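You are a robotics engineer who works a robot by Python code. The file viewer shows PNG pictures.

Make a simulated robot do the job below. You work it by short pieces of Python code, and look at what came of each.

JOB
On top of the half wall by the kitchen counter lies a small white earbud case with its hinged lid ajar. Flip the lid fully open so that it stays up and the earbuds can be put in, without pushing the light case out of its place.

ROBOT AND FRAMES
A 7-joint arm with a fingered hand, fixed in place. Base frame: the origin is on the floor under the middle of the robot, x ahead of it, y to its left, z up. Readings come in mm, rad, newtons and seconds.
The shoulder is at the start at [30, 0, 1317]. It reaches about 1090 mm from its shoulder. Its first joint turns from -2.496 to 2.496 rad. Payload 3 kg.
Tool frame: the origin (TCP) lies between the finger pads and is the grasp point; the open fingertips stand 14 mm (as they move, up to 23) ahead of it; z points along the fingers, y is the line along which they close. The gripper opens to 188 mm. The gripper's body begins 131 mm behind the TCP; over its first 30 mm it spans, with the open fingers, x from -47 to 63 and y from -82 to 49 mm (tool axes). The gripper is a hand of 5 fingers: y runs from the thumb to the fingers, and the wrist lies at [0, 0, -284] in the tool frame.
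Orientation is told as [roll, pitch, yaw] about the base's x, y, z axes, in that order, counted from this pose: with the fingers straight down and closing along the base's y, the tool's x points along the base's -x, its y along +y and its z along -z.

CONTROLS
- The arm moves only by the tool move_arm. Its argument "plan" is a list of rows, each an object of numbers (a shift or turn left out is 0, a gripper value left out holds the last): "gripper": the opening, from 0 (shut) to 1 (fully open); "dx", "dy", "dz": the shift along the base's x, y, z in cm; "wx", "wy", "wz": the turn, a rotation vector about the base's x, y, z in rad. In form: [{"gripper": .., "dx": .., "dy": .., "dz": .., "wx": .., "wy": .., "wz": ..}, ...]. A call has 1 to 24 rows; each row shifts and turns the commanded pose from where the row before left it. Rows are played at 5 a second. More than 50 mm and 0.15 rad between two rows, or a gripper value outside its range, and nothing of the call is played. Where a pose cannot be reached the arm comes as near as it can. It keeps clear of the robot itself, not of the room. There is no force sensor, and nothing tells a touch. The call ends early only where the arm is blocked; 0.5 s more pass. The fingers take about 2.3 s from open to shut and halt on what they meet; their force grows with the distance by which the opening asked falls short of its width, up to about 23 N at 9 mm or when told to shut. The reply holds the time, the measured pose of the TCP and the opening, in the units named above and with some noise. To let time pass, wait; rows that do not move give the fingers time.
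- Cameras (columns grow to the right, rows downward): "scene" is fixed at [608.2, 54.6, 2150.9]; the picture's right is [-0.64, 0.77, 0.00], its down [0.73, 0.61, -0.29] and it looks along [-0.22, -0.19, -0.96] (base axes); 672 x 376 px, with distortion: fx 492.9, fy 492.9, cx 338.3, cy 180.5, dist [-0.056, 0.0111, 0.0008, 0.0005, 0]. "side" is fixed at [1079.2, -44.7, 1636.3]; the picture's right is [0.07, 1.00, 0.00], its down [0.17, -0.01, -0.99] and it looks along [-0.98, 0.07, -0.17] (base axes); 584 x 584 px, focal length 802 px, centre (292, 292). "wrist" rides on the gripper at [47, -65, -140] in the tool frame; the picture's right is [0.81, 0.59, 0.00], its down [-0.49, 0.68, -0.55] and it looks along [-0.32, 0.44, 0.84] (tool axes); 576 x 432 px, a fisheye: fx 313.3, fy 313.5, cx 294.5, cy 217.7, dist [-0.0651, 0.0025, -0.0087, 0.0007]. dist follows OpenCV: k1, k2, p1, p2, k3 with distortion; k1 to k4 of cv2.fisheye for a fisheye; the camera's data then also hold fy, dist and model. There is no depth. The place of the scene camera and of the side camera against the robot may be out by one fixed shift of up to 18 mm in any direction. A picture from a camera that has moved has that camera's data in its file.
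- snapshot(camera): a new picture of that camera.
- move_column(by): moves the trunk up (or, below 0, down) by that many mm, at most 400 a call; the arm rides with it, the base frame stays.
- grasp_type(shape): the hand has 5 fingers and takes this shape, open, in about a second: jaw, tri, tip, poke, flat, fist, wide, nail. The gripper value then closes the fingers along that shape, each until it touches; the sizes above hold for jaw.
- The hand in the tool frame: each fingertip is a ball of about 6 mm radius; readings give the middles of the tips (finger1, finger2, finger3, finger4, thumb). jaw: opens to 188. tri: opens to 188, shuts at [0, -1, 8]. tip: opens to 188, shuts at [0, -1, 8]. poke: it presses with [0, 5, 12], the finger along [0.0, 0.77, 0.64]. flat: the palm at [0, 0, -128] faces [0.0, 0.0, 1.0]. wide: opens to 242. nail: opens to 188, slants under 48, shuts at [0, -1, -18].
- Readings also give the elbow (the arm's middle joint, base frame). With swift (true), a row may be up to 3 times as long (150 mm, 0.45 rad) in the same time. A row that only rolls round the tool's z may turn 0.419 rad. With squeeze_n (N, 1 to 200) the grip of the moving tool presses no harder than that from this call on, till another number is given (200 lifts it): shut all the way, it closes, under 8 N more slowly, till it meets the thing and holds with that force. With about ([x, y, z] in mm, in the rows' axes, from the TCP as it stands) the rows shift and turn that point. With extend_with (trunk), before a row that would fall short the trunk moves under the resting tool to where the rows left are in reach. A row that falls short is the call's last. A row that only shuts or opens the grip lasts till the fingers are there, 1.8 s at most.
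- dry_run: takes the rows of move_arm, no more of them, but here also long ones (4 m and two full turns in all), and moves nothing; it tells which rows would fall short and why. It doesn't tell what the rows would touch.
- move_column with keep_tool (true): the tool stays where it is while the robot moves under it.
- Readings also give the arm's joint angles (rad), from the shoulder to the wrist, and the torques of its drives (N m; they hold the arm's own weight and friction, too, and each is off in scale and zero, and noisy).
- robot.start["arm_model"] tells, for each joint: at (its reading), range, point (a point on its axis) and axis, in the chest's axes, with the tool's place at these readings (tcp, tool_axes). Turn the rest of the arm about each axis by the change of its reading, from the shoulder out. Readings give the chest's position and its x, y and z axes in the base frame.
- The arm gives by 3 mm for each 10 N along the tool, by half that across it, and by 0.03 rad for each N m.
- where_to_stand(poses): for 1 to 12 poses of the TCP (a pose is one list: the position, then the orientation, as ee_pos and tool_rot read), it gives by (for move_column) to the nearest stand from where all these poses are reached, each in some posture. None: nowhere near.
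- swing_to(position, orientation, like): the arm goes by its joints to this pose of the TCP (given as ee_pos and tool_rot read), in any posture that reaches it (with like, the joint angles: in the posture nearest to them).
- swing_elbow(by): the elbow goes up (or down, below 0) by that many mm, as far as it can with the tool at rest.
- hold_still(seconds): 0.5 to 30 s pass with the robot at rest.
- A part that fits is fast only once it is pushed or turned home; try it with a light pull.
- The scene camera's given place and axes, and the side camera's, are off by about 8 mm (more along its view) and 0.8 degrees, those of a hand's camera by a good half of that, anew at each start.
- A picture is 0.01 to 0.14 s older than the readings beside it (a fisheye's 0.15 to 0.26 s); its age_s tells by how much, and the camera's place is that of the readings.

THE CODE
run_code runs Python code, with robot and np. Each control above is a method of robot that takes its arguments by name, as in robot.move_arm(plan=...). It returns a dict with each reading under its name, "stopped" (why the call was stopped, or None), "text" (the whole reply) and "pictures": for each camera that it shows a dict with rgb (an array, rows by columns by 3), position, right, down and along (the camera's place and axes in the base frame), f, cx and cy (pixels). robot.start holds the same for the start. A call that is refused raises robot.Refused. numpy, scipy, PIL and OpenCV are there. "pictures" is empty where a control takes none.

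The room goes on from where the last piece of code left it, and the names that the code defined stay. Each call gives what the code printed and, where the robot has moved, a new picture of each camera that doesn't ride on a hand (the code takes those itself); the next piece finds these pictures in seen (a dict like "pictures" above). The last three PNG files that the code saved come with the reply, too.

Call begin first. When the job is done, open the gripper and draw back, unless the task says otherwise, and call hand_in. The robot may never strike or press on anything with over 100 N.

Request:
begin()

```text
The code runs in /workdir/runs/start0.
time: 0.0
ee_pos: [459.9, 89.6, 1523.8]
tool_rot: [-0.001, -0.001, 0.0]
grip_width: 188.1
shape: jaw
fingertips: [[95.3, -30.8, 8.4], [58.7, 81.2, 7.7], [-59.2, 81.7, 7.9], [-94.8, -31.0, 8.7], [0.5, -100.4, 8.2]]
joint angles: [-0.204, 0.157, 0.0, 0.152, 0.0, 0.686, -1.367]
joint torques: [0.23, -11.27, -1.02, -3.3, -0.16, -0.07, 0.1]
elbow: [262.8, 47.9, 1808.9]
trunk travel left (down, up): [-425.0, 65.0]
chest position: [1.1, 0.4, 1402.8]
chest axes: [[1.0, 0.0004, 0.0], [-0.0004, 1.0, 0.0], [0.0, 0.0, 1.0]]
at 0 s; pictures: scene, side
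```

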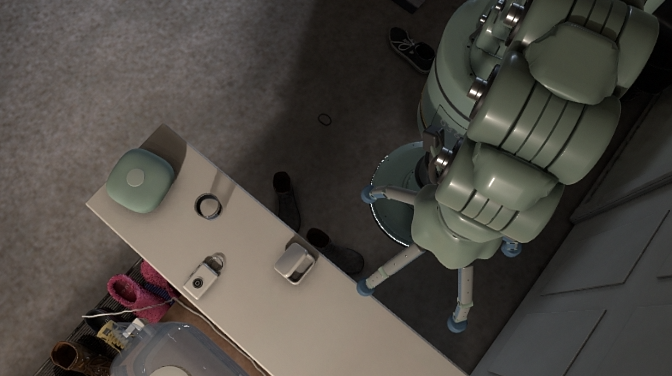

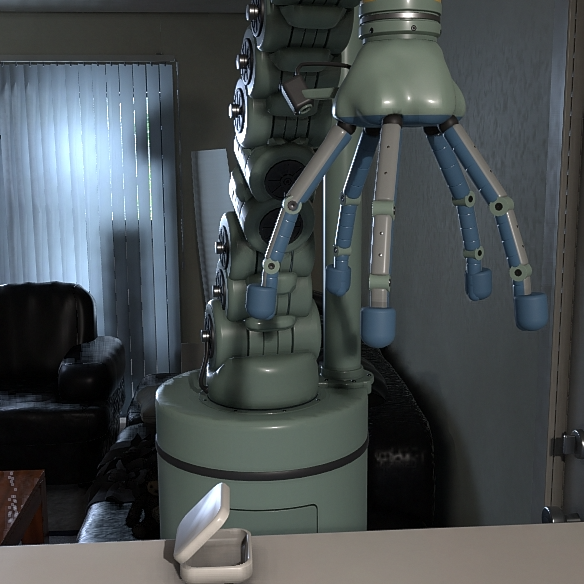

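```python
from PIL import Image
import cv2, json
print(robot.start.keys())
for k,v in robot.start.items():
    if k not in('pictures','text'): print(k,v)
P=robot.start['pictures']
for k,v in P.items(): print(k,{a:b for a,b in v.items() if a!='rgb'})
def crop(pic,box,s,name):
    im=Image.fromarray(np.asarray(pic['rgb']).astype(np.uint8)).crop(box)
    im=im.resize((im.width*s,im.height*s),Image.BICUBIC); im.save(name)
crop(P['scene'],(255,225,335,305),10,'a.png')
crop(P['side'],(155,464,275,584),7,'b.png')
w=robot.snapshot(camera='wrist')
print(w['text'])
W=w['pictures']['wrist']; print({a:b for a,b in W.items() if a!='rgb'})
crop(W,(0,0,576,432),2,'c.png')
```

```text
dict_keys(['stopped', 'text', 'time', 'ee_pos', 'tool_rot', 'grip_width', 'shape', 'fingertips', 'joint angles', 'joint torques', 'elbow', 'trunk travel left (down, up)', 'chest position', 'chest axes', 'pictures', 'arm_model'])
stopped None
time 0.0
ee_pos [459.9, 89.6, 1523.8]
tool_rot [-0.001, -0.001, 0.0]
grip_width 188.1
shape jaw
fingertips [[95.3, -30.8, 8.4], [58.7, 81.2, 7.7], [-59.2, 81.7, 7.9], [-94.8, -31.0, 8.7], [0.5, -100.4, 8.2]]
joint angles [-0.204, 0.157, 0.0, 0.152, 0.0, 0.686, -1.367]
joint torques [0.23, -11.27, -1.02, -3.3, -0.16, -0.07, 0.1]
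elbow [262.8, 47.9, 1808.9]
trunk travel left (down, up) [-425.0, 65.0]
chest position [1.1, 0.4, 1402.8]
chest axes [[1.0, 0.0004, 0.0], [-0.0004, 1.0, 0.0], [0.0, 0.0, 1.0]]
arm_model {'at': [-0.20403, 0.15743, -0.00017, 0.15202, 0.00035, 0.68661, -1.36624], 'range': [[-2.46091, 2.46091], [-0.41888, 0.64577], [-0.62832, 0.62832], [-0.29671, 0.64577], [-2.86234, 2.86234], [-0.68068, 0.68068], [-3.00197, 3.00197]], 'point': [[30.0, 0.0, -85.0], [57.7, 5.7, 117.5], [111.7, 16.9, 225.5], [262.4, 48.2, 408.2], [314.8, 59.1, 436.7], [459.4, 89.0, 404.6], [459.4, 89.0, 344.6]], 'axis': [[0.0, 0.0, -1.0], [-0.6079, 2.9378, 0.0], [1.7443, 0.3609, -0.9095], [-0.8113, 3.9169, -0.0015], [0.8637, 0.1791, 0.471], [-0.609, 2.9375, 0.0], [0.0014, 0.0003, -1.0]], 'slides': [False, False, False, False, False, False, False], 'tcp': [459.8, 89.1, 120.8], 'tool_axes': [[-1.0, 0.0001, -0.0014], [0.0001, 1.0, 0.0003], [0.0014, 0.0003, -1.0]]}
scene {'position': array([ 608.2,   54.6, 2150.9]), 'right': array([-0.6423,  0.7665,  0.    ]), 'down': array([ 0.7329,  0.6141, -0.2927]), 'along': array([-0.2244, -0.188 , -0.9562]), 'f': 492.9, 'cx': 338.3, 'cy': 180.5, 'fy': 492.9, 'dist': array([-0.056 ,  0.0111,  0.0008,  0.0005,  0.    ]), 'model': 'radial', 'age_s': 0.043}
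wrist {'position': array([ 411.5,   23.5, 1662.6]), 'right': array([-0.8098,  0.5867, -0.0012]), 'down': array([0.4908, 0.6787, 0.5464]), 'along': array([ 0.3214,  0.4419, -0.8376]), 'f': 313.3, 'cx': 294.5, 'cy': 217.7, 'fy': 313.5, 'dist': array([-0.0651,  0.0025, -0.0087,  0.0007]), 'model': 'fisheye', 'age_s': 0.203}
side {'position': array([1079.2,  -44.7, 1636.3]), 'right': array([0.0711, 0.9975, 0.    ]), 'down': array([ 0.1671, -0.0119, -0.9859]), 'along': array([-0.9834,  0.0701, -0.1676]), 'f': 802.3, 'cx': 292.0, 'cy': 292.0, 'age_s': 0.018}
taken
{'position': array([ 411.5,   23.5, 1662.6]), 'right': array([-0.8098,  0.5867, -0.0012]), 'down': array([0.4908, 0.6787, 0.5464]), 'along': array([ 0.3214,  0.4419, -0.8376]), 'f': 313.3, 'cx': 294.5, 'cy': 217.7, 'fy': 313.5, 'dist': array([-0.0651,  0.0025, -0.0087,  0.0007]), 'model': 'fisheye', 'age_s': 0.203}
at 0 s; pictures: a.png, b.png, c.png
```

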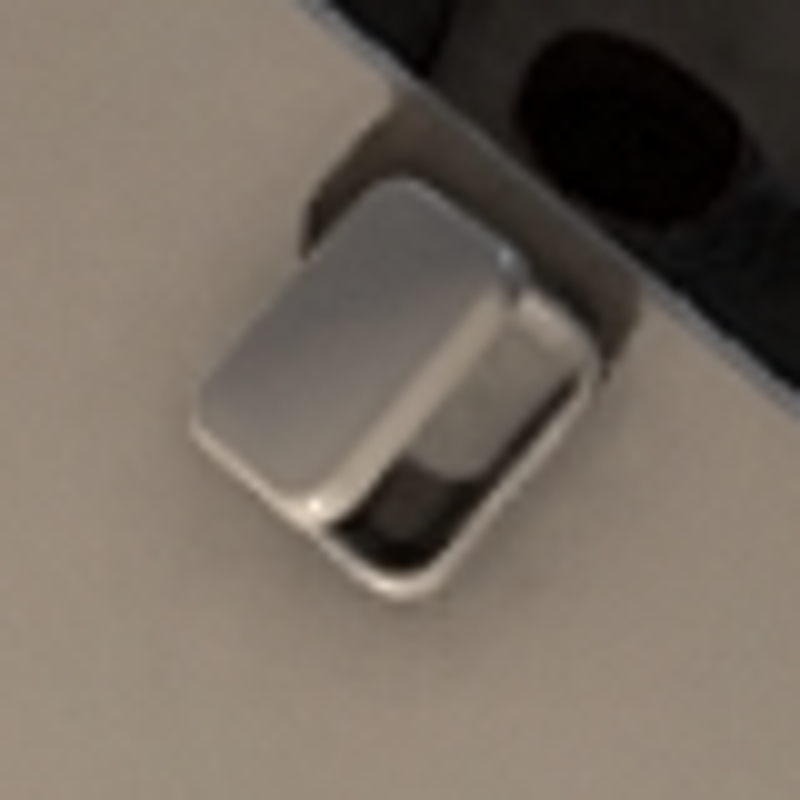

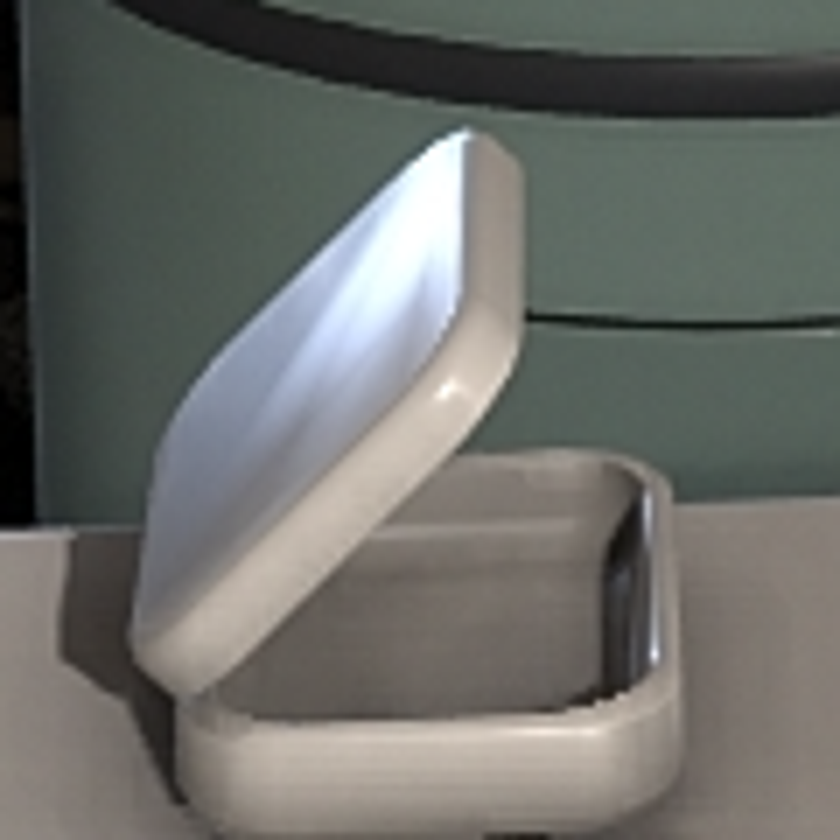

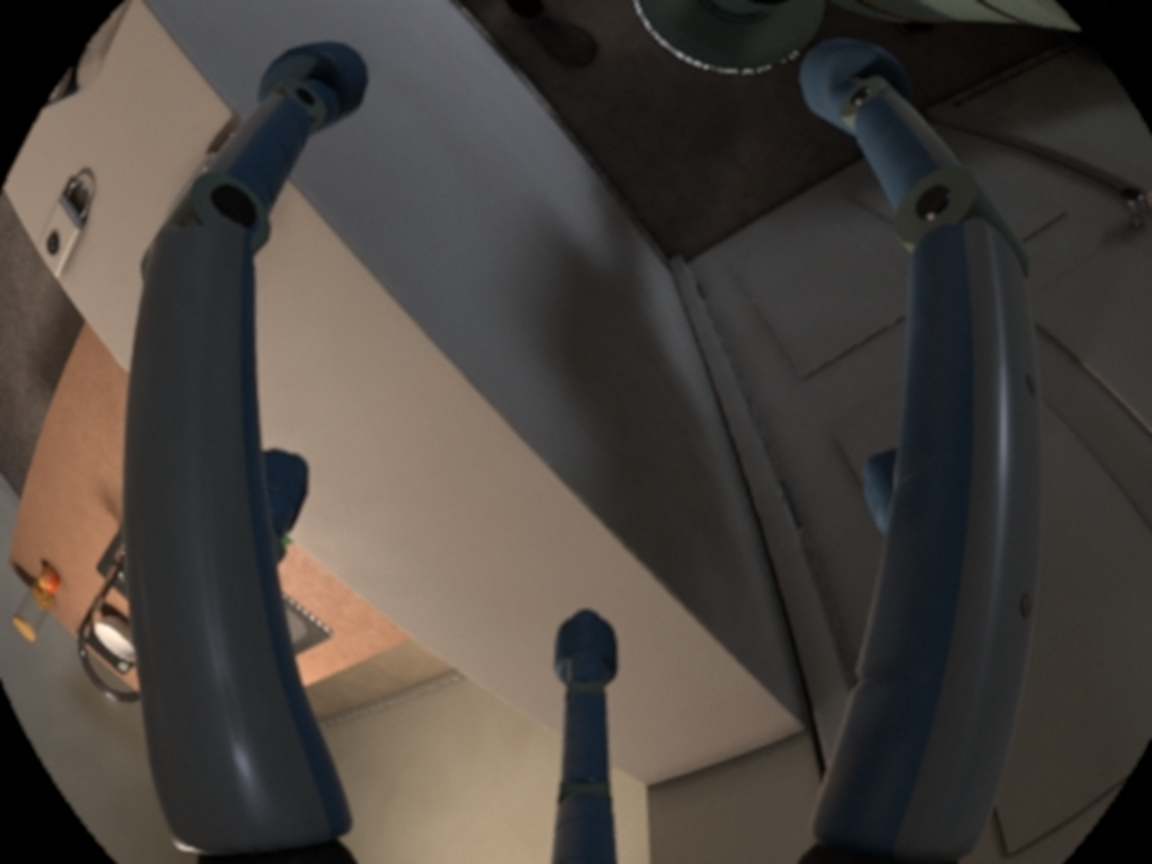

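```python
from scipy.spatial.transform import Rotation as Rot
from scipy.optimize import least_squares
def Rc(c): return np.array([c['right'],c['down'],c['along']],float)
def proj(c,X):
    X=np.atleast_2d(np.array(X,float)); p=(X-np.array(c['position']))@Rc(c).T
    K=np.array([[c['f'],0,c['cx']],[0,c.get('fy',c['f']),c['cy']],[0,0,1.]])
    m=c.get('model')
    if m=='fisheye':
        r=np.hypot(p[:,0],p[:,1]); th=np.arctan2(r,p[:,2]); d=c['dist']
        td=th*(1+d[0]*th**2+d[1]*th**4+d[2]*th**6+d[3]*th**8)
        return np.c_[K[0,0]*td*p[:,0]/r+K[0,2],K[1,1]*td*p[:,1]/r+K[1,2]]
    d=np.array(c.get('dist',np.zeros(5)),float)
    return cv2.projectPoints(p.reshape(-1,1,3),np.zeros(3),np.zeros(3),K,d)[0].reshape(-1,2)
def ray(c,uv):
    K=np.array([[c['f'],0,c['cx']],[0,c.get('fy',c['f']),c['cy']],[0,0,1.]])
    uv=np.array(uv,float).reshape(1,1,2)
    if c.get('model')=='fisheye':
        n=cv2.fisheye.undistortPoints(uv,K,np.array(c['dist'],float)).ravel()
    else: n=cv2.undistortPoints(uv,K,np.array(c.get('dist',np.zeros(5)),float)).ravel()
    d=Rc(c).T@np.array([n[0],n[1],1]); return np.array(c['position'],float),d/np.linalg.norm(d)
def tri(obs):
    A=np.zeros((3,3));b=np.zeros(3);rs=[ray(c,uv) for c,uv in obs]
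    for o,d in rs:
        M=np.eye(3)-np.outer(d,d);A+=M;b+=M@o
    X=np.linalg.solve(A,b); return X,[float(np.linalg.norm(np.cross(X-o,d))) for o,d in rs]
def onz(c,uv,z):
    o,d=ray(c,uv); return o+d*(z-o[2])/d[2]
S=P['scene'];D=P['side']
sc=lambda u,v:(255+u/10-.5,225+v/10-.5)
sd=lambda u,v:(155+u/7-.5,464+v/7-.5)
for n,a,b in [('rim near +y',(400,595),(660,715)),('rim far +y',(595,345),(650,470)),('lid top near',(312,510),(450,385)),('lid top far',(505,262),(470,135)),('lid hinge near',(195,425),(140,645))]:
    print(n,tri([(S,sc(*a)),(D,sd(*b))]))
for z in (1340,1350,1360):
  print(z,[onz(S,u,z).round() for u in [(86,204),(163,123),(468,375),(272,375),(208,206),(140,180),(203,277)]])
```

```text
rim near +y (array([ 598.55025113,  -40.20134096, 1376.27170869]), [1.8821523640187383, 1.8821523640187503])
rim far +y (array([ 549.91175837,  -41.29026327, 1376.64080272]), [2.8619679001800566, 2.861967900180069])
lid top near (array([ 597.85734187,  -56.73934689, 1408.5479889 ]), [0.3661998471432417, 0.36619984714325693])
lid top far (array([ 551.74610054,  -56.93695398, 1413.23296851]), [1.032026009753599, 1.0320260097535698])
lid hinge near (array([ 599.4644071 ,  -83.99907325, 1384.84768523]), [1.5506576546472048, 1.5506576546471804])
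1340 [array([ 729., -411., 1340.]), array([ 538., -416., 1340.]), array([ 530.,  252., 1340.]), array([ 725.,   19., 1340.]), array([ 595., -246., 1340.]), array([ 638., -370., 1340.]), array([ 686., -168., 1340.])]
1350 [array([ 728., -405., 1350.]), array([ 538., -410., 1350.]), array([ 531.,  249., 1350.]), array([ 724.,   19., 1350.]), array([ 595., -242., 1350.]), array([ 638., -364., 1350.]), array([ 685., -166., 1350.])]
1360 [array([ 726., -399., 1360.]), array([ 539., -405., 1360.]), array([ 532.,  247., 1360.]), array([ 722.,   19., 1360.]), array([ 595., -238., 1360.]), array([ 638., -359., 1360.]), array([ 684., -163., 1360.])]
at 0 s; pictures: none, as the robot has not moved
```

```python
r=robot.grasp_type(shape='poke'); print(r['text'])
D1=robot.snapshot(camera='side')['pictures']['side']
crop(D1,(284,60,584,360),3,'a.png')
W=robot.snapshot(camera='wrist')['pictures']['wrist']
crop(W,(0,0,576,432),2,'c.png')
for pose in ([575,-45,1400,0,0,3.14],[575,-45,1400,0,0,0],[575,-45,1400,0,0,-1.57],[575,-45,1400,0.5,0,3.14],[575,-45,1400,-0.5,0,3.14]):
    print(pose,robot.where_to_stand(poses=[pose])['text'])
```

```text
time: 1.6
ee_pos: [460.0, 89.4, 1523.8]
tool_rot: [-0.001, -0.001, 0.0]
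grip_width: 0.1
shape: poke
fingertips: [[13.4, -4.7, -45.4], [9.0, 12.3, -48.1], [-8.6, 12.3, -48.1], [-14.3, -3.9, -46.4], [0.0, 4.0, 7.3]]
joint angles: [-0.204, 0.157, 0.0, 0.152, 0.0, 0.686, -1.367]
joint torques: [0.43, -11.9, -1.23, -3.48, -0.22, -0.05, 0.1]
elbow: [262.8, 47.9, 1808.9]
trunk travel left (down, up): [-425.0, 65.0]
chest position: [1.1, 0.4, 1402.8]
chest axes: [[1.0, 0.0, 0.0], [0.0, 1.0, 0.0], [0.0, 0.0, 1.0]]
[575, -45, 1400, 0, 0, 3.14] by: 0.0
[575, -45, 1400, 0, 0, 0] by: 0.0
[575, -45, 1400, 0, 0, -1.57] by: 0.0
[575, -45, 1400, 0.5, 0, 3.14] by: 0.0
[575, -45, 1400, -0.5, 0, 3.14] by: 0.0
at 2 s; pictures: scene, side, a.png, c.png
```

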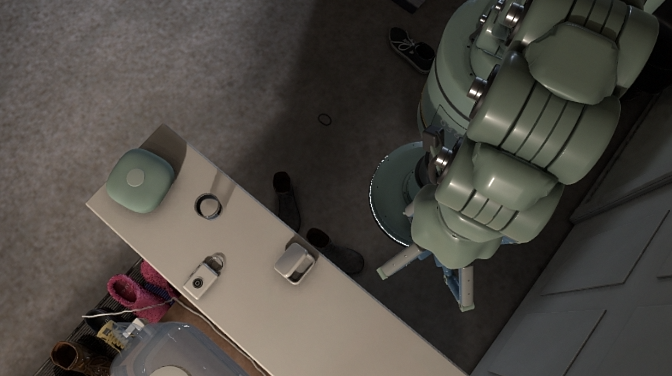

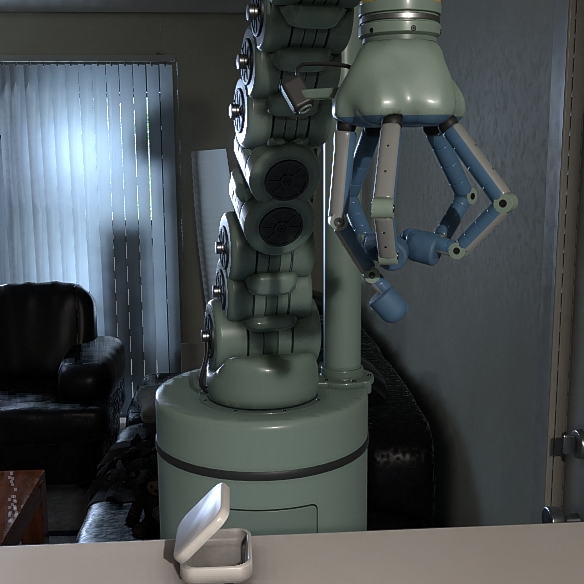

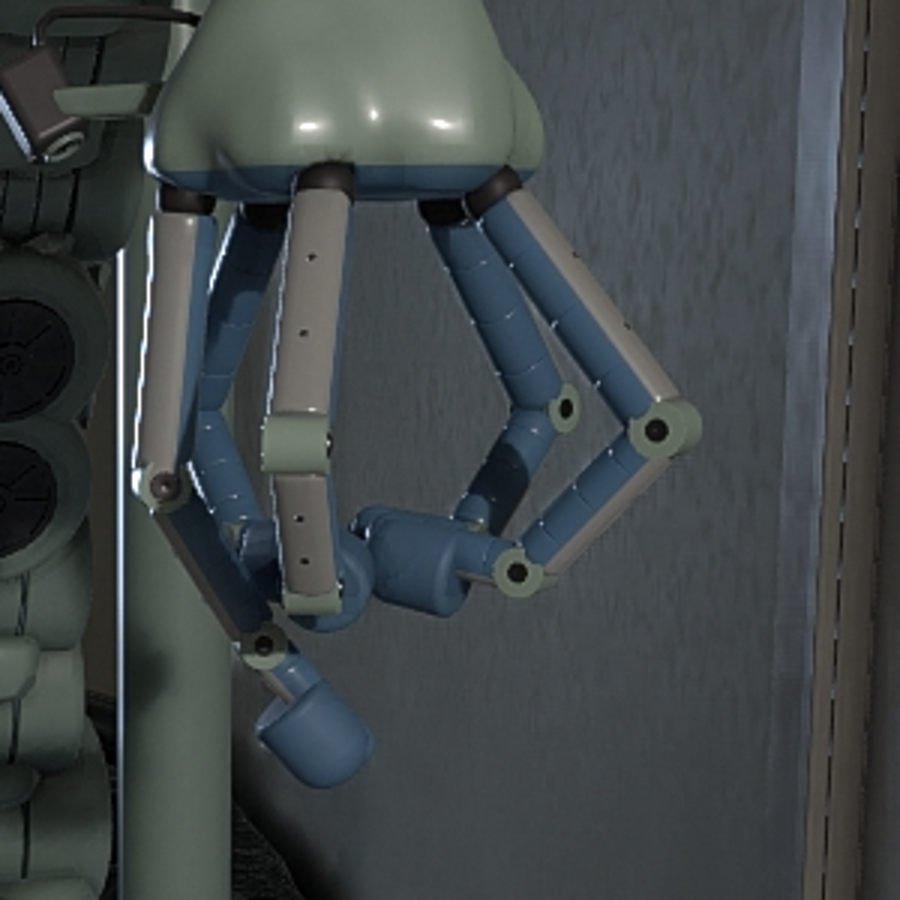

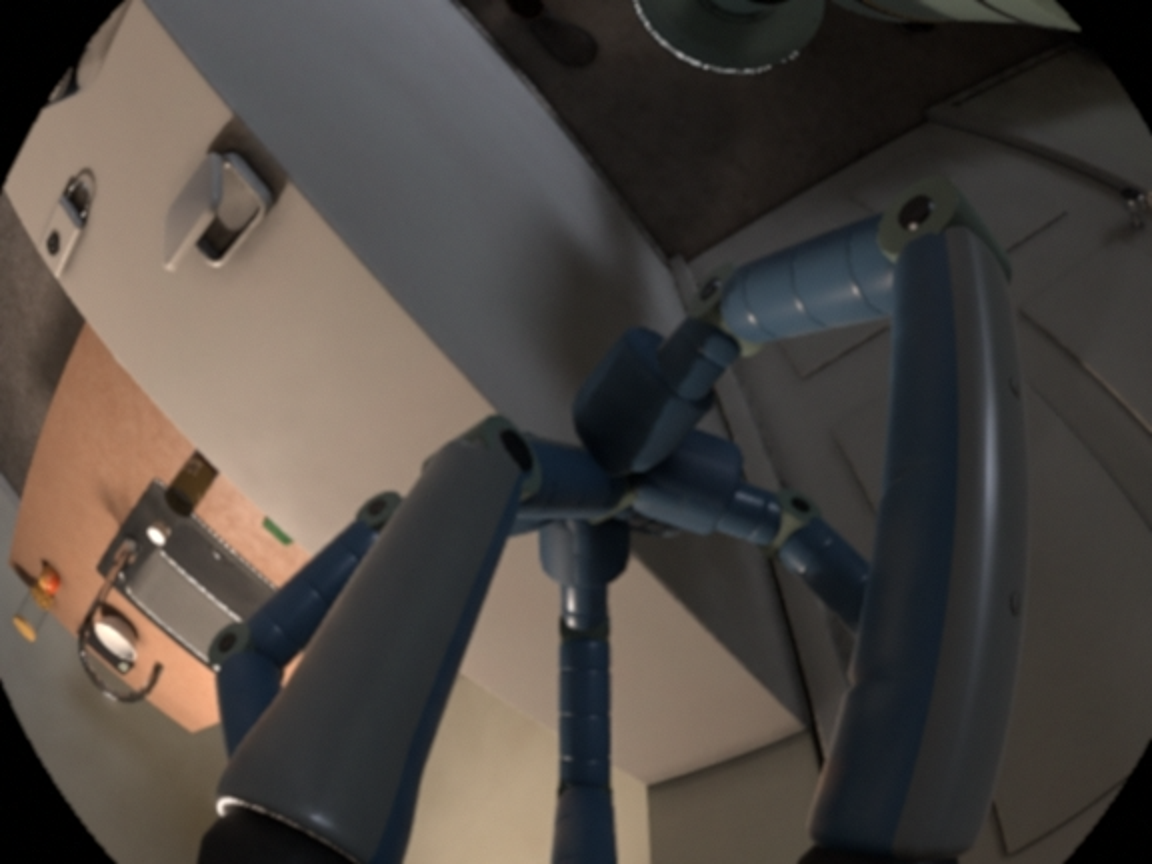

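```python
R0=np.diag([-1.,1,-1])
def Rtool(rot): return Rot.from_euler('xyz',rot).as_matrix()@R0
def t2b(r,p): return np.array(r['ee_pos'])+Rtool(r['tool_rot'])@np.array(p,float)
print(proj(D1,t2b(r,r['fingertips'][4])), (proj(D1,t2b(r,r['fingertips'][4]))-[284,60]+.5)*3)
plan=[{'dx':2.5,'dy':-1.5,'dz':-0.5}]*4+[{'wz':-np.pi/10}]*10
print(robot.dry_run(plan=plan)['text'])
```

```text
[[409.73441328 308.33603448]] [[378.70323985 746.50810345]]
would fall short: row 1, 2, 3, 4, 5, 6, 7, 8, 9, 10, 11, 12, 13, 14 (row 1: joint 6 at its end (1 is at the shoulder); short by 23.0 mm and 0.0 rad; the last pose is in reach with the trunk moved by 50.0 mm; with extend_with the robot looks for a place from which the rows are in reach)
fingertips at the last pose, as now bent (base frame): [[573.0, 33.0, 1548.0], [569.0, 17.0, 1550.0], [551.0, 17.0, 1550.0], [546.0, 33.0, 1548.0], [560.0, 25.0, 1495.0]]
at 2 s; pictures: scene, side
```

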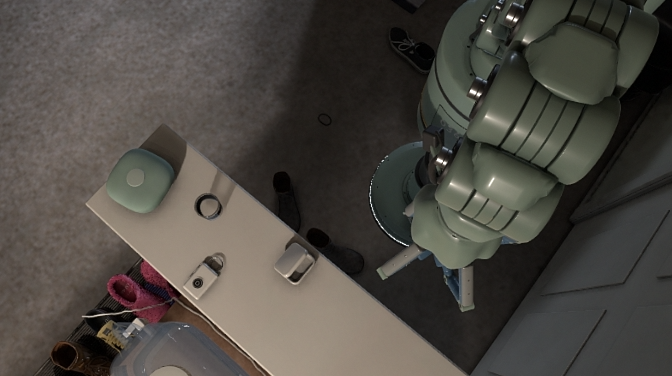

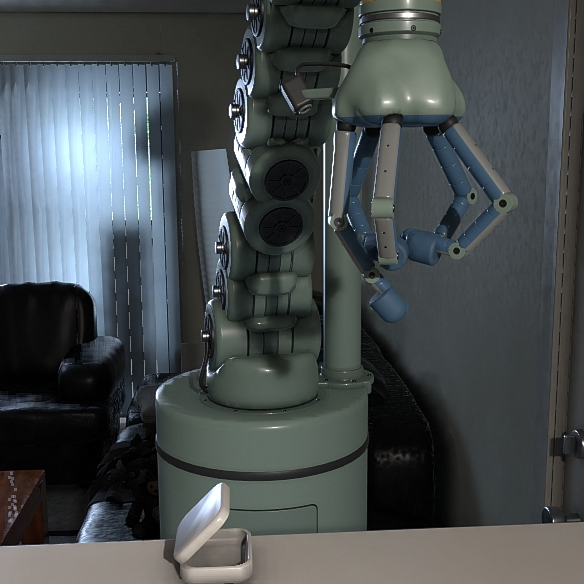

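```python
r=robot.move_column(by=55); print(r['text'])
plan=[{'dx':2.0,'dy':-1.5,'dz':-2.5}]*4+[{'wz':-np.pi/10}]*10
print(robot.dry_run(plan=plan)['text'])
```

```text
time: 3.1
ee_pos: [460.0, 89.4, 1577.1]
tool_rot: [0.004, -0.004, 0.001]
grip_width: 0.1
shape: poke
fingertips: [[14.8, -5.0, -50.6], [8.8, 12.8, -51.0], [-9.3, 12.3, -51.0], [-14.3, -4.9, -51.1], [0.1, 0.2, 7.9]]
joint angles: [0.424, 0.133, -0.29, 0.126, 0.62, 0.693, -1.41]
joint torques: [-0.3, -9.39, 4.71, -5.36, -0.11, 0.12, 0.07]
elbow: [260.3, 53.8, 1862.5]
trunk travel left (down, up): [-491.0, -1.0]
chest position: [0.4, -0.7, 1468.3]
chest axes: [[1.0, -0.0001, 0.0001], [0.0001, 1.0, 0.0002], [-0.0001, -0.0002, 1.0]]
every row is in reach
fingertips at the last pose, as now bent (base frame): [[555.0, 34.0, 1528.0], [549.0, 16.0, 1529.0], [531.0, 16.0, 1529.0], [525.0, 34.0, 1528.0], [540.0, 29.0, 1469.0]]
at 3 s; pictures: scene, side
```

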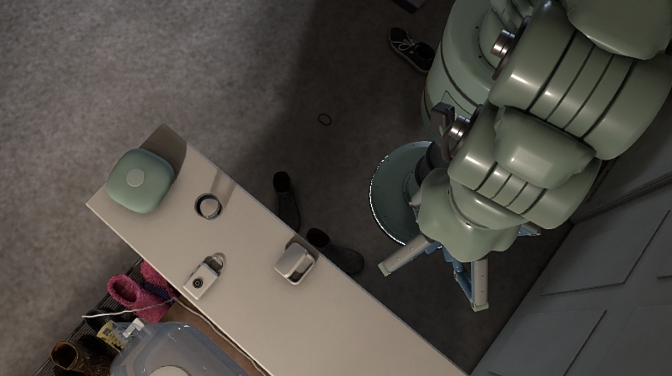

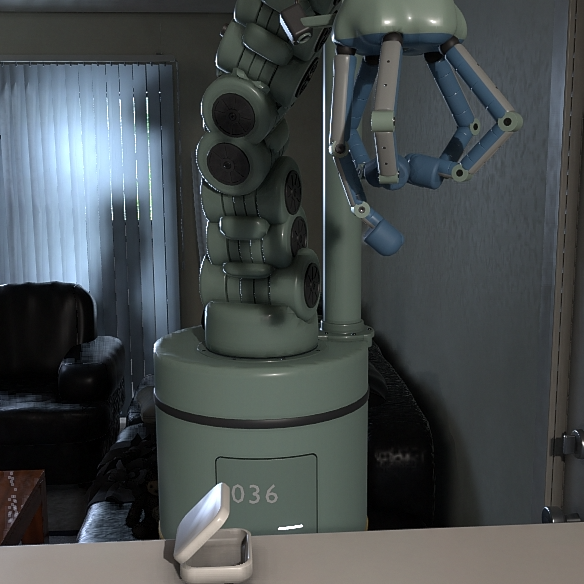

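```python
views=[]
def snap(cam): return robot.snapshot(camera=cam)['pictures'][cam]
def brief(r): print({k:r[k] for k in ('stopped','time','ee_pos','tool_rot','joint angles','trunk travel left (down, up)')},'thumb',r['fingertips'][4],t2b(r,r['fingertips'][4]).round(1))
r=robot.move_arm(plan=[{'dx':2.0,'dy':-1.5,'dz':-2.5}]*4); brief(r)
robot.hold_still(seconds=0.6)
views.append(snap('wrist'))
r=robot.move_arm(plan=[{'wz':-np.pi/10}]*5); brief(r)
robot.hold_still(seconds=0.6)
views.append(snap('wrist'))
r=robot.move_arm(plan=[{'wz':-np.pi/10}]*5); brief(r)
r=robot.hold_still(seconds=0.6); brief(r)
views.append(snap('wrist'))
for i,v in enumerate(views): crop(v,(0,0,576,432),2,'abc'[i]+'.png')
```

```text
{'stopped': None, 'time': 5.1, 'ee_pos': [541.4, 29.0, 1476.1], 'tool_rot': [0.009, -0.003, 0.001], 'joint angles': [0.494, 0.216, -0.312, 0.129, 0.513, 0.609, -1.508], 'trunk travel left (down, up)': [-491.0, -1.0]} thumb [0.1, 0.2, 7.9] [ 541.3   29.3 1468.2]
{'stopped': None, 'time': 7.1, 'ee_pos': [540.6, 29.0, 1477.8], 'tool_rot': [0.008, -0.004, -1.572], 'joint angles': [0.361, 0.215, -0.25, 0.155, 0.398, 0.595, 0.049], 'trunk travel left (down, up)': [-491.0, -1.0]} thumb [0.1, 0.2, 7.9] [ 540.9   29.1 1469.9]
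{'stopped': None, 'time': 9.1, 'ee_pos': [540.8, 28.9, 1477.3], 'tool_rot': [0.007, -0.006, -3.141], 'joint angles': [0.284, 0.225, -0.206, 0.154, 0.319, 0.602, 1.627], 'trunk travel left (down, up)': [-491.0, -1.0]} thumb [0.1, 0.2, 7.9] [ 540.9   28.6 1469.4]
{'stopped': None, 'time': 9.7, 'ee_pos': [540.8, 29.1, 1477.4], 'tool_rot': [0.006, -0.005, -3.137], 'joint angles': [0.284, 0.225, -0.206, 0.154, 0.319, 0.6, 1.623], 'trunk travel left (down, up)': [-491.0, -1.0]} thumb [0.1, 0.2, 7.9] [ 540.9   28.9 1469.5]
at 10 s; pictures: scene, side, a.png, b.png, c.png
```

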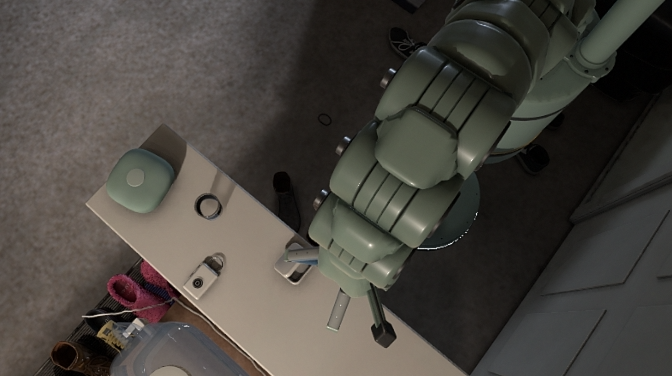

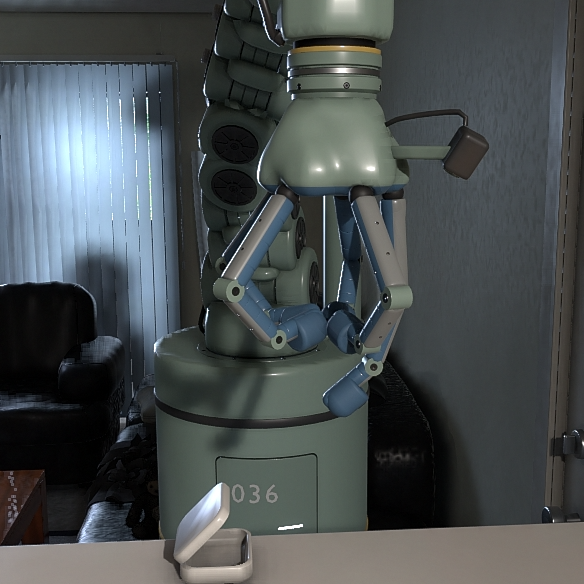

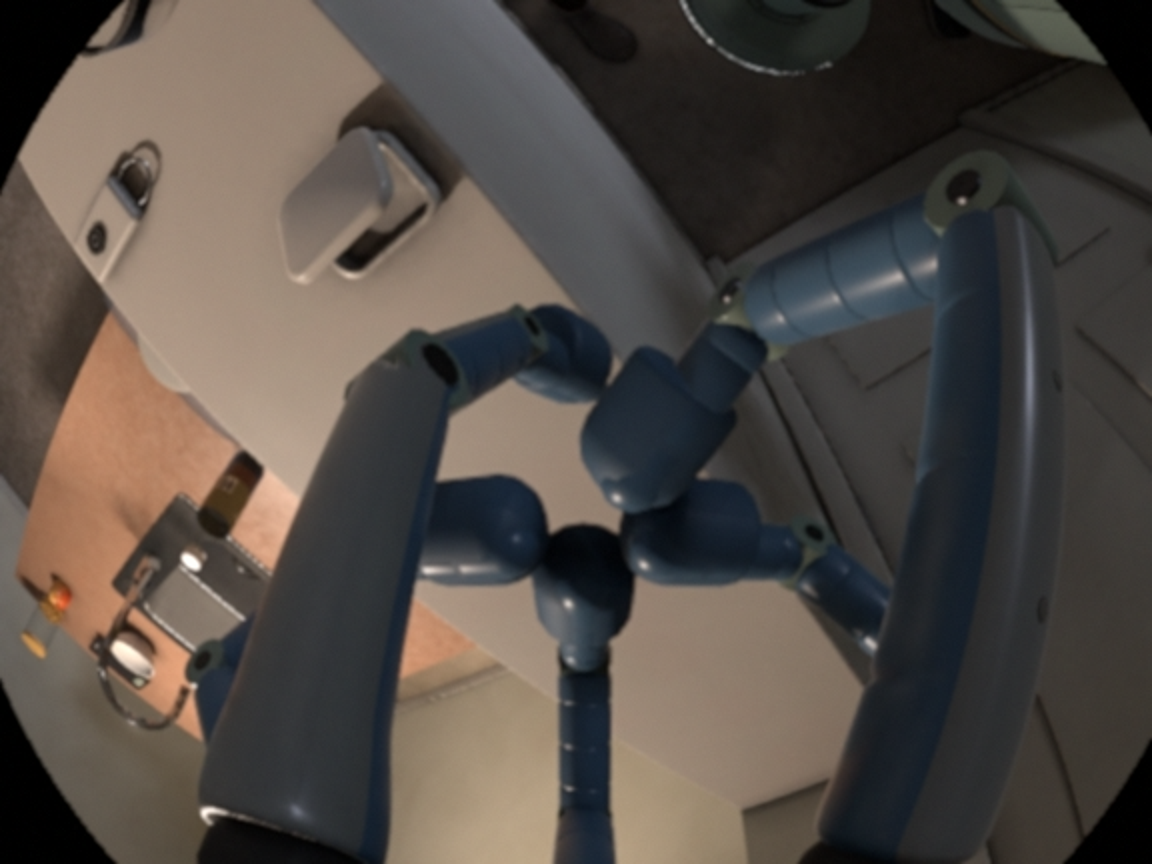

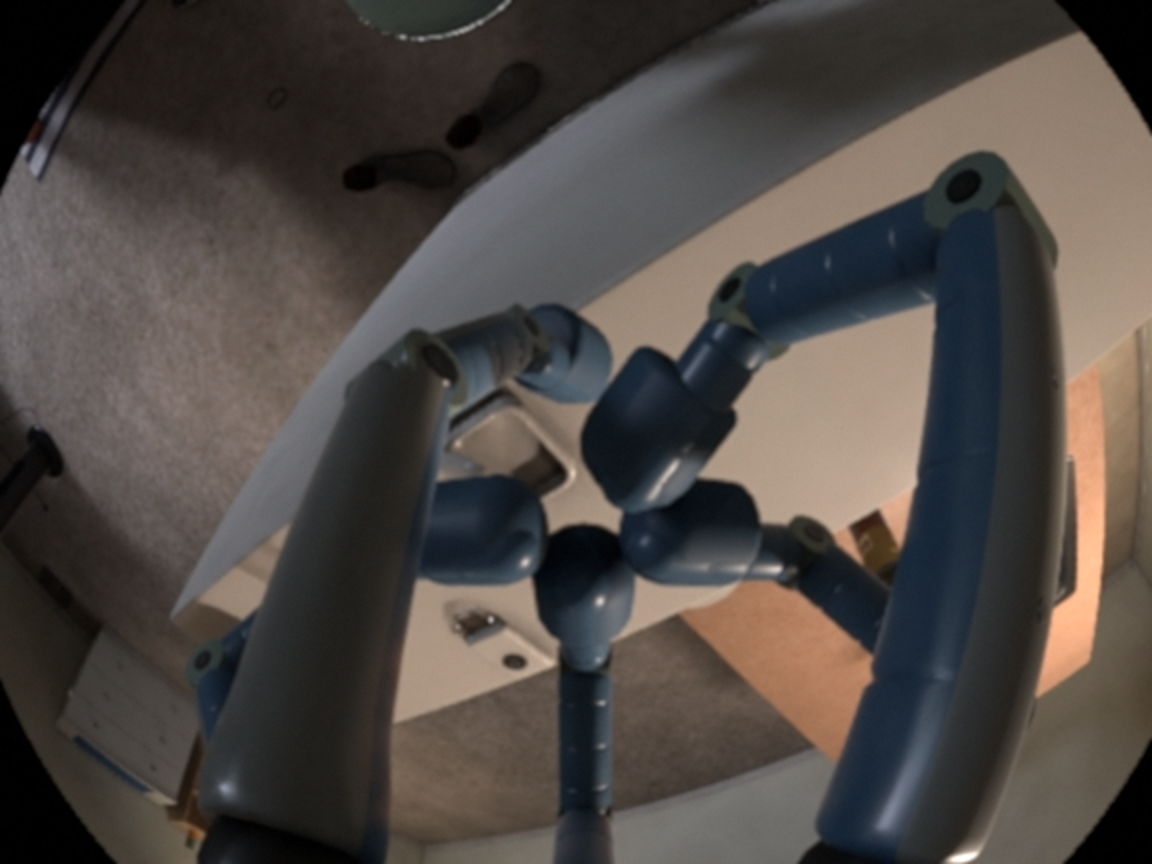

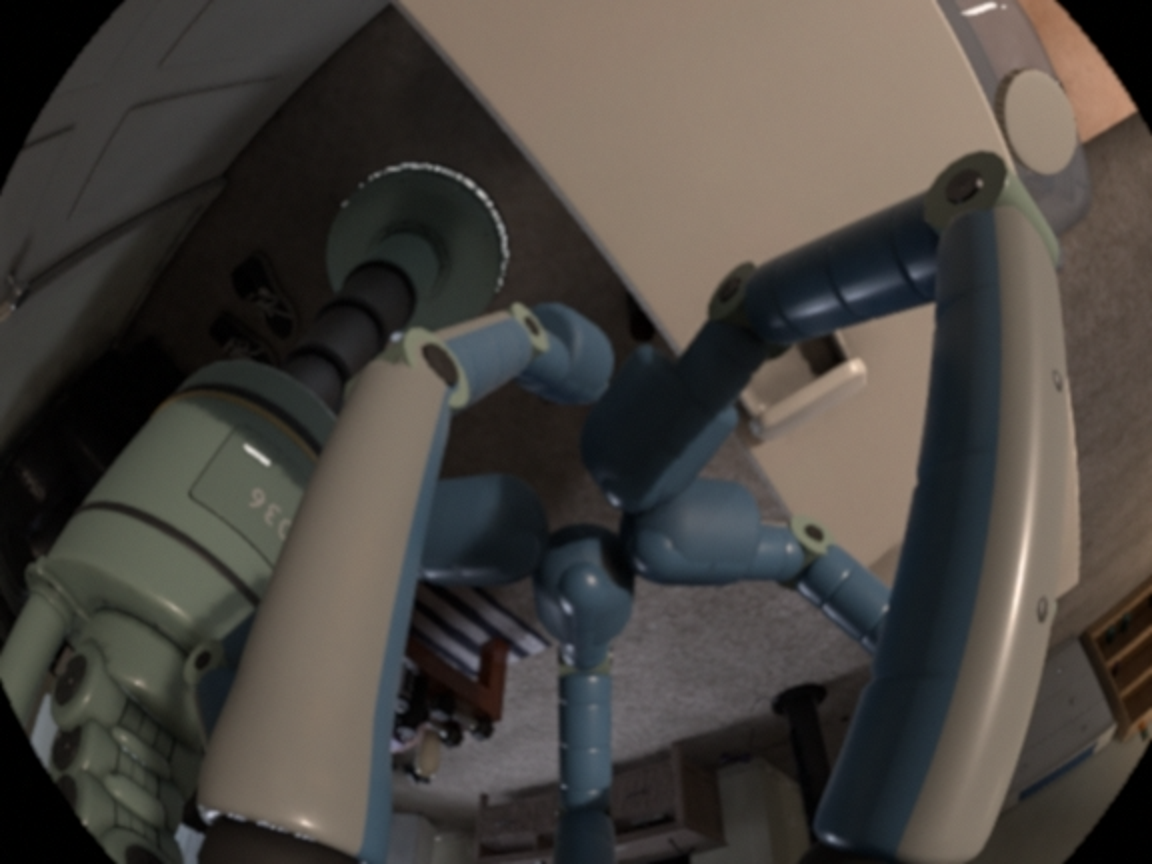

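```python
def goto(target,step=25.,hold=0.5):
    global r
    d=np.array(target,float)-cmd
    n=max(1,int(np.ceil(np.linalg.norm(d)/step)))
    plan=[{'dx':d[0]/n/10,'dy':d[1]/n/10,'dz':d[2]/n/10}]*n
    r=robot.move_arm(plan=plan)
    if r['stopped']: print('STOP',r['stopped'])
    cmd[:]=target
    if hold: r=robot.hold_still(seconds=hold)
    brief(r); return r
cmd=np.array([540.3,29.3,1477.2])
sides=[]
for t in ([540,-70,1477],[580,-110,1477],[500,-100,1477]):
    goto(t); views.append(snap('wrist')); sides.append((r,snap('side')))
for i,v in enumerate(views[-3:]): crop(v,(0,0,576,432),2,'abc'[i]+'.png')
```

```text
{'stopped': None, 'time': 12.0, 'ee_pos': [540.6, -69.9, 1477.9], 'tool_rot': [0.006, -0.005, -3.137], 'joint angles': [0.356, 0.234, -0.133, 0.148, 0.201, 0.611, 1.433], 'trunk travel left (down, up)': [-483.0, 7.0]} thumb [0.1, 0.2, 7.9] [ 540.7  -70.1 1470. ]
{'stopped': None, 'time': 13.7, 'ee_pos': [579.8, -109.7, 1476.4], 'tool_rot': [0.006, 0.001, -3.135], 'joint angles': [0.232, 0.321, -0.023, 0.03, 0.023, 0.688, 1.381], 'trunk travel left (down, up)': [-483.0, 7.0]} thumb [0.1, 0.2, 7.9] [ 579.9 -109.9 1468.5]
{'stopped': None, 'time': 15.4, 'ee_pos': [499.3, -98.5, 1475.0], 'tool_rot': [0.007, 0.0, -3.136], 'joint angles': [0.23, 0.18, -0.019, 0.232, 0.026, 0.557, 1.356], 'trunk travel left (down, up)': [-483.0, 7.0]} thumb [0.1, 0.2, 7.9] [ 499.4  -98.8 1467.1]
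at 15 s; pictures: scene, side, a.png, b.png, c.png
```

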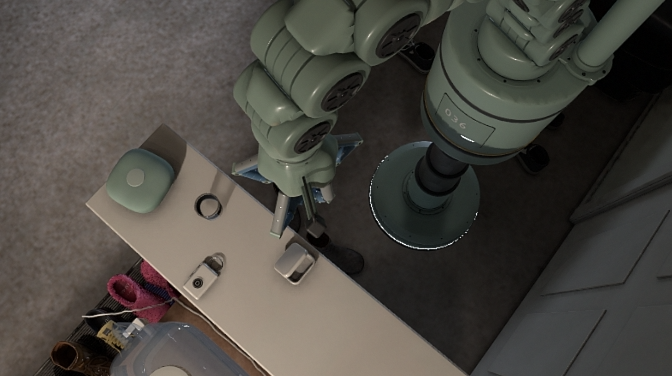

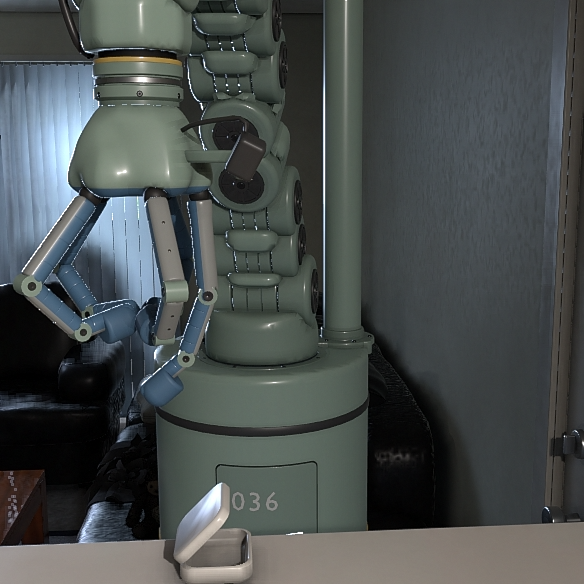

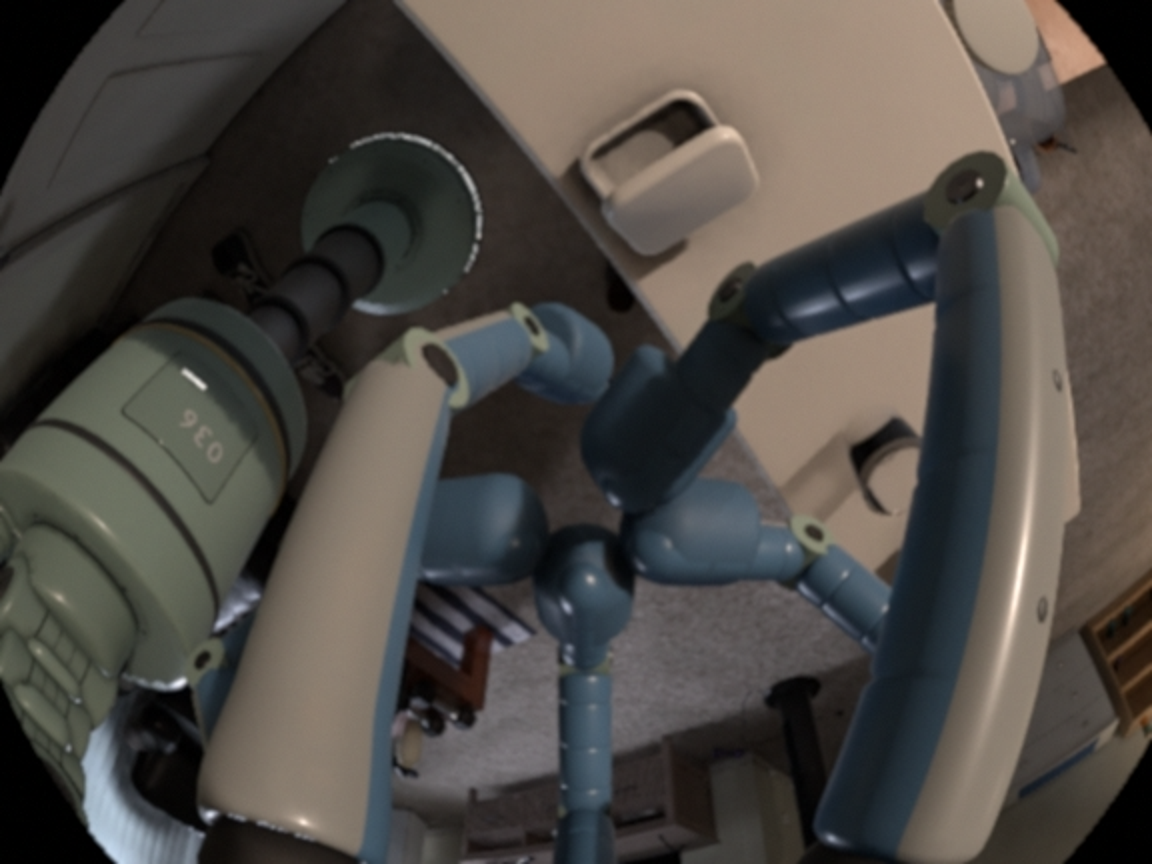

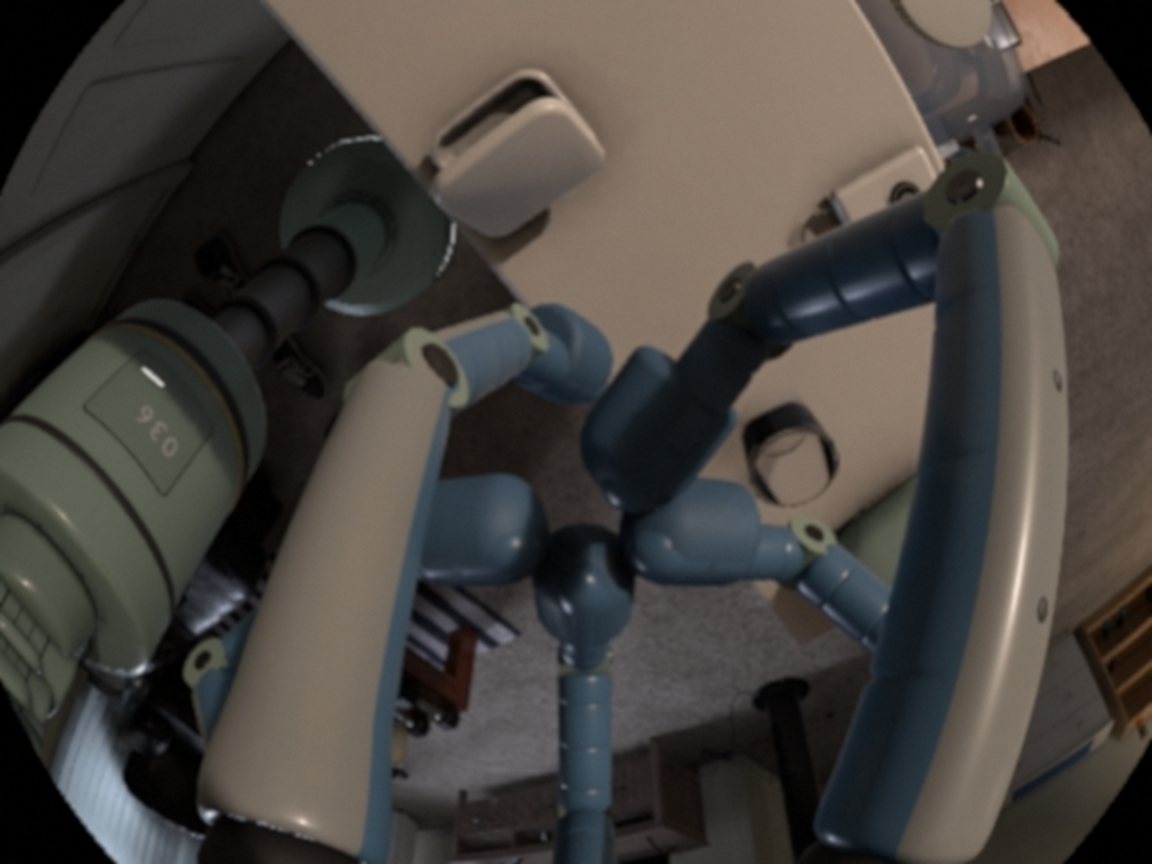

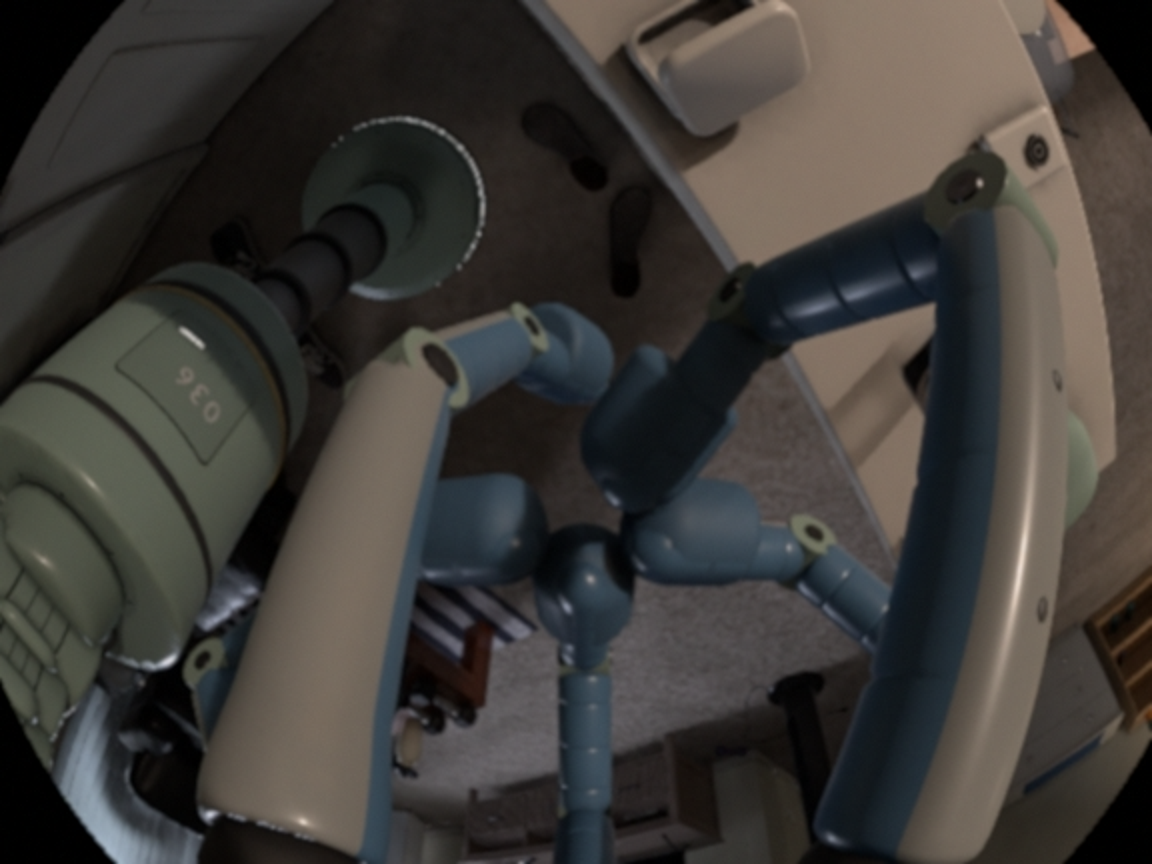

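```python
from PIL import ImageDraw
from scipy.spatial import ConvexHull
def rrect(L,Wd,rc,n=8):
    pts=[]
    for cx,cy,a0 in((1,1,0),(-1,1,90),(-1,-1,180),(1,-1,270)):
        for a in np.radians(np.linspace(a0,a0+90,n)):
            pts.append([cx*(L/2-rc)+rc*np.cos(a),cy*(Wd/2-rc)+rc*np.sin(a)])
    return np.array(pts)
def rings(m):
    L,Wd,rc,H,T,b=m['L'],m['W'],m['rc'],m['H'],m['T'],m.get('b',2.5)
    def ring(z,ins): p=rrect(L-2*ins,Wd-2*ins,max(rc-ins,.5)); return np.c_[p,np.full(len(p),z)]
    base=[ring(-H,b),ring(-H+.3*b,.3*b),ring(-H+b,0),ring(-.7,0),ring(0,.7)]
    lid=[ring(0,.7),ring(.7,0),ring(T-b,0),ring(T-.3*b,.3*b),ring(T,b)]
    h=np.array([0,-Wd/2+m.get('hy',0),m.get('hz',0)]); Ra=Rot.from_euler('x',m['a']).as_matrix()
    lid=[(q-h)@Ra.T+h for q in lid]
    Rz=Rot.from_euler('z',m['yaw']).as_matrix(); c=np.array([m['x'],m['y'],m['z']])
    return [q@Rz.T+c for q in base],[q@Rz.T+c for q in lid]
def tile(c,m=None,half=50,s=6,ctr=None,extra=None,gam=1.0):
    if ctr is None: ctr=proj(c,[575,-62,1388])[0]
    x0,y0=int(ctr[0]-half),int(ctr[1]-half)
    arr=(255*(np.asarray(c['rgb'])/255.)**gam).astype(np.uint8)
    im=Image.fromarray(arr).crop((x0,y0,x0+2*half,y0+2*half)).resize((2*half*s,2*half*s),Image.BICUBIC)
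    dr=ImageDraw.Draw(im)
    f=lambda X:[tuple(p) for p in (proj(c,X)-[x0,y0]+.5)*s]
    if m:
        b,l=rings(m)
        for grp,col in((b,(255,0,0)),(l,(0,255,0))):
            p=np.array(f(np.vstack(grp))); hp=[tuple(q) for q in p[ConvexHull(p).vertices]]
            dr.line(hp+hp[:1],fill=col,width=1)
        p=f(b[-1]); dr.line(p+p[:1],fill=(255,255,0),width=1)
    if extra is not None:
        for X in extra:
            for p in f(X): dr.ellipse([p[0]-1.5,p[1]-1.5,p[0]+1.5,p[1]+1.5],fill=(255,0,255))
    return im,(x0,y0,s)
def sheet(ims,nc,name):
    w,h=ims[0].size; nr=-(-len(ims)//nc); o=Image.new('RGB',(w*nc,h*nr))
    for i,im in enumerate(ims): o.paste(im.resize((w,h)),((i%nc)*w,(i//nc)*h))
    o.save(name)
m=dict(x=575,y=-62,z=1376,yaw=0,L=56,W=46,rc=10,H=14,T=8,a=np.radians(45))
cams=[W,views[0],views[3],views[4],views[5],D]
T_=[tile(c,m,half=60,s=4) for c in cams]
sheet([t[0] for t in T_],3,'a.png'); print([t[1] for t in T_])
```

```text
[(52, 29, 4), (126, 21, 4), (267, 48, 4), (192, 39, 4), (290, -9, 4), (152, 472, 4)]
at 15 s; pictures: a.png
```

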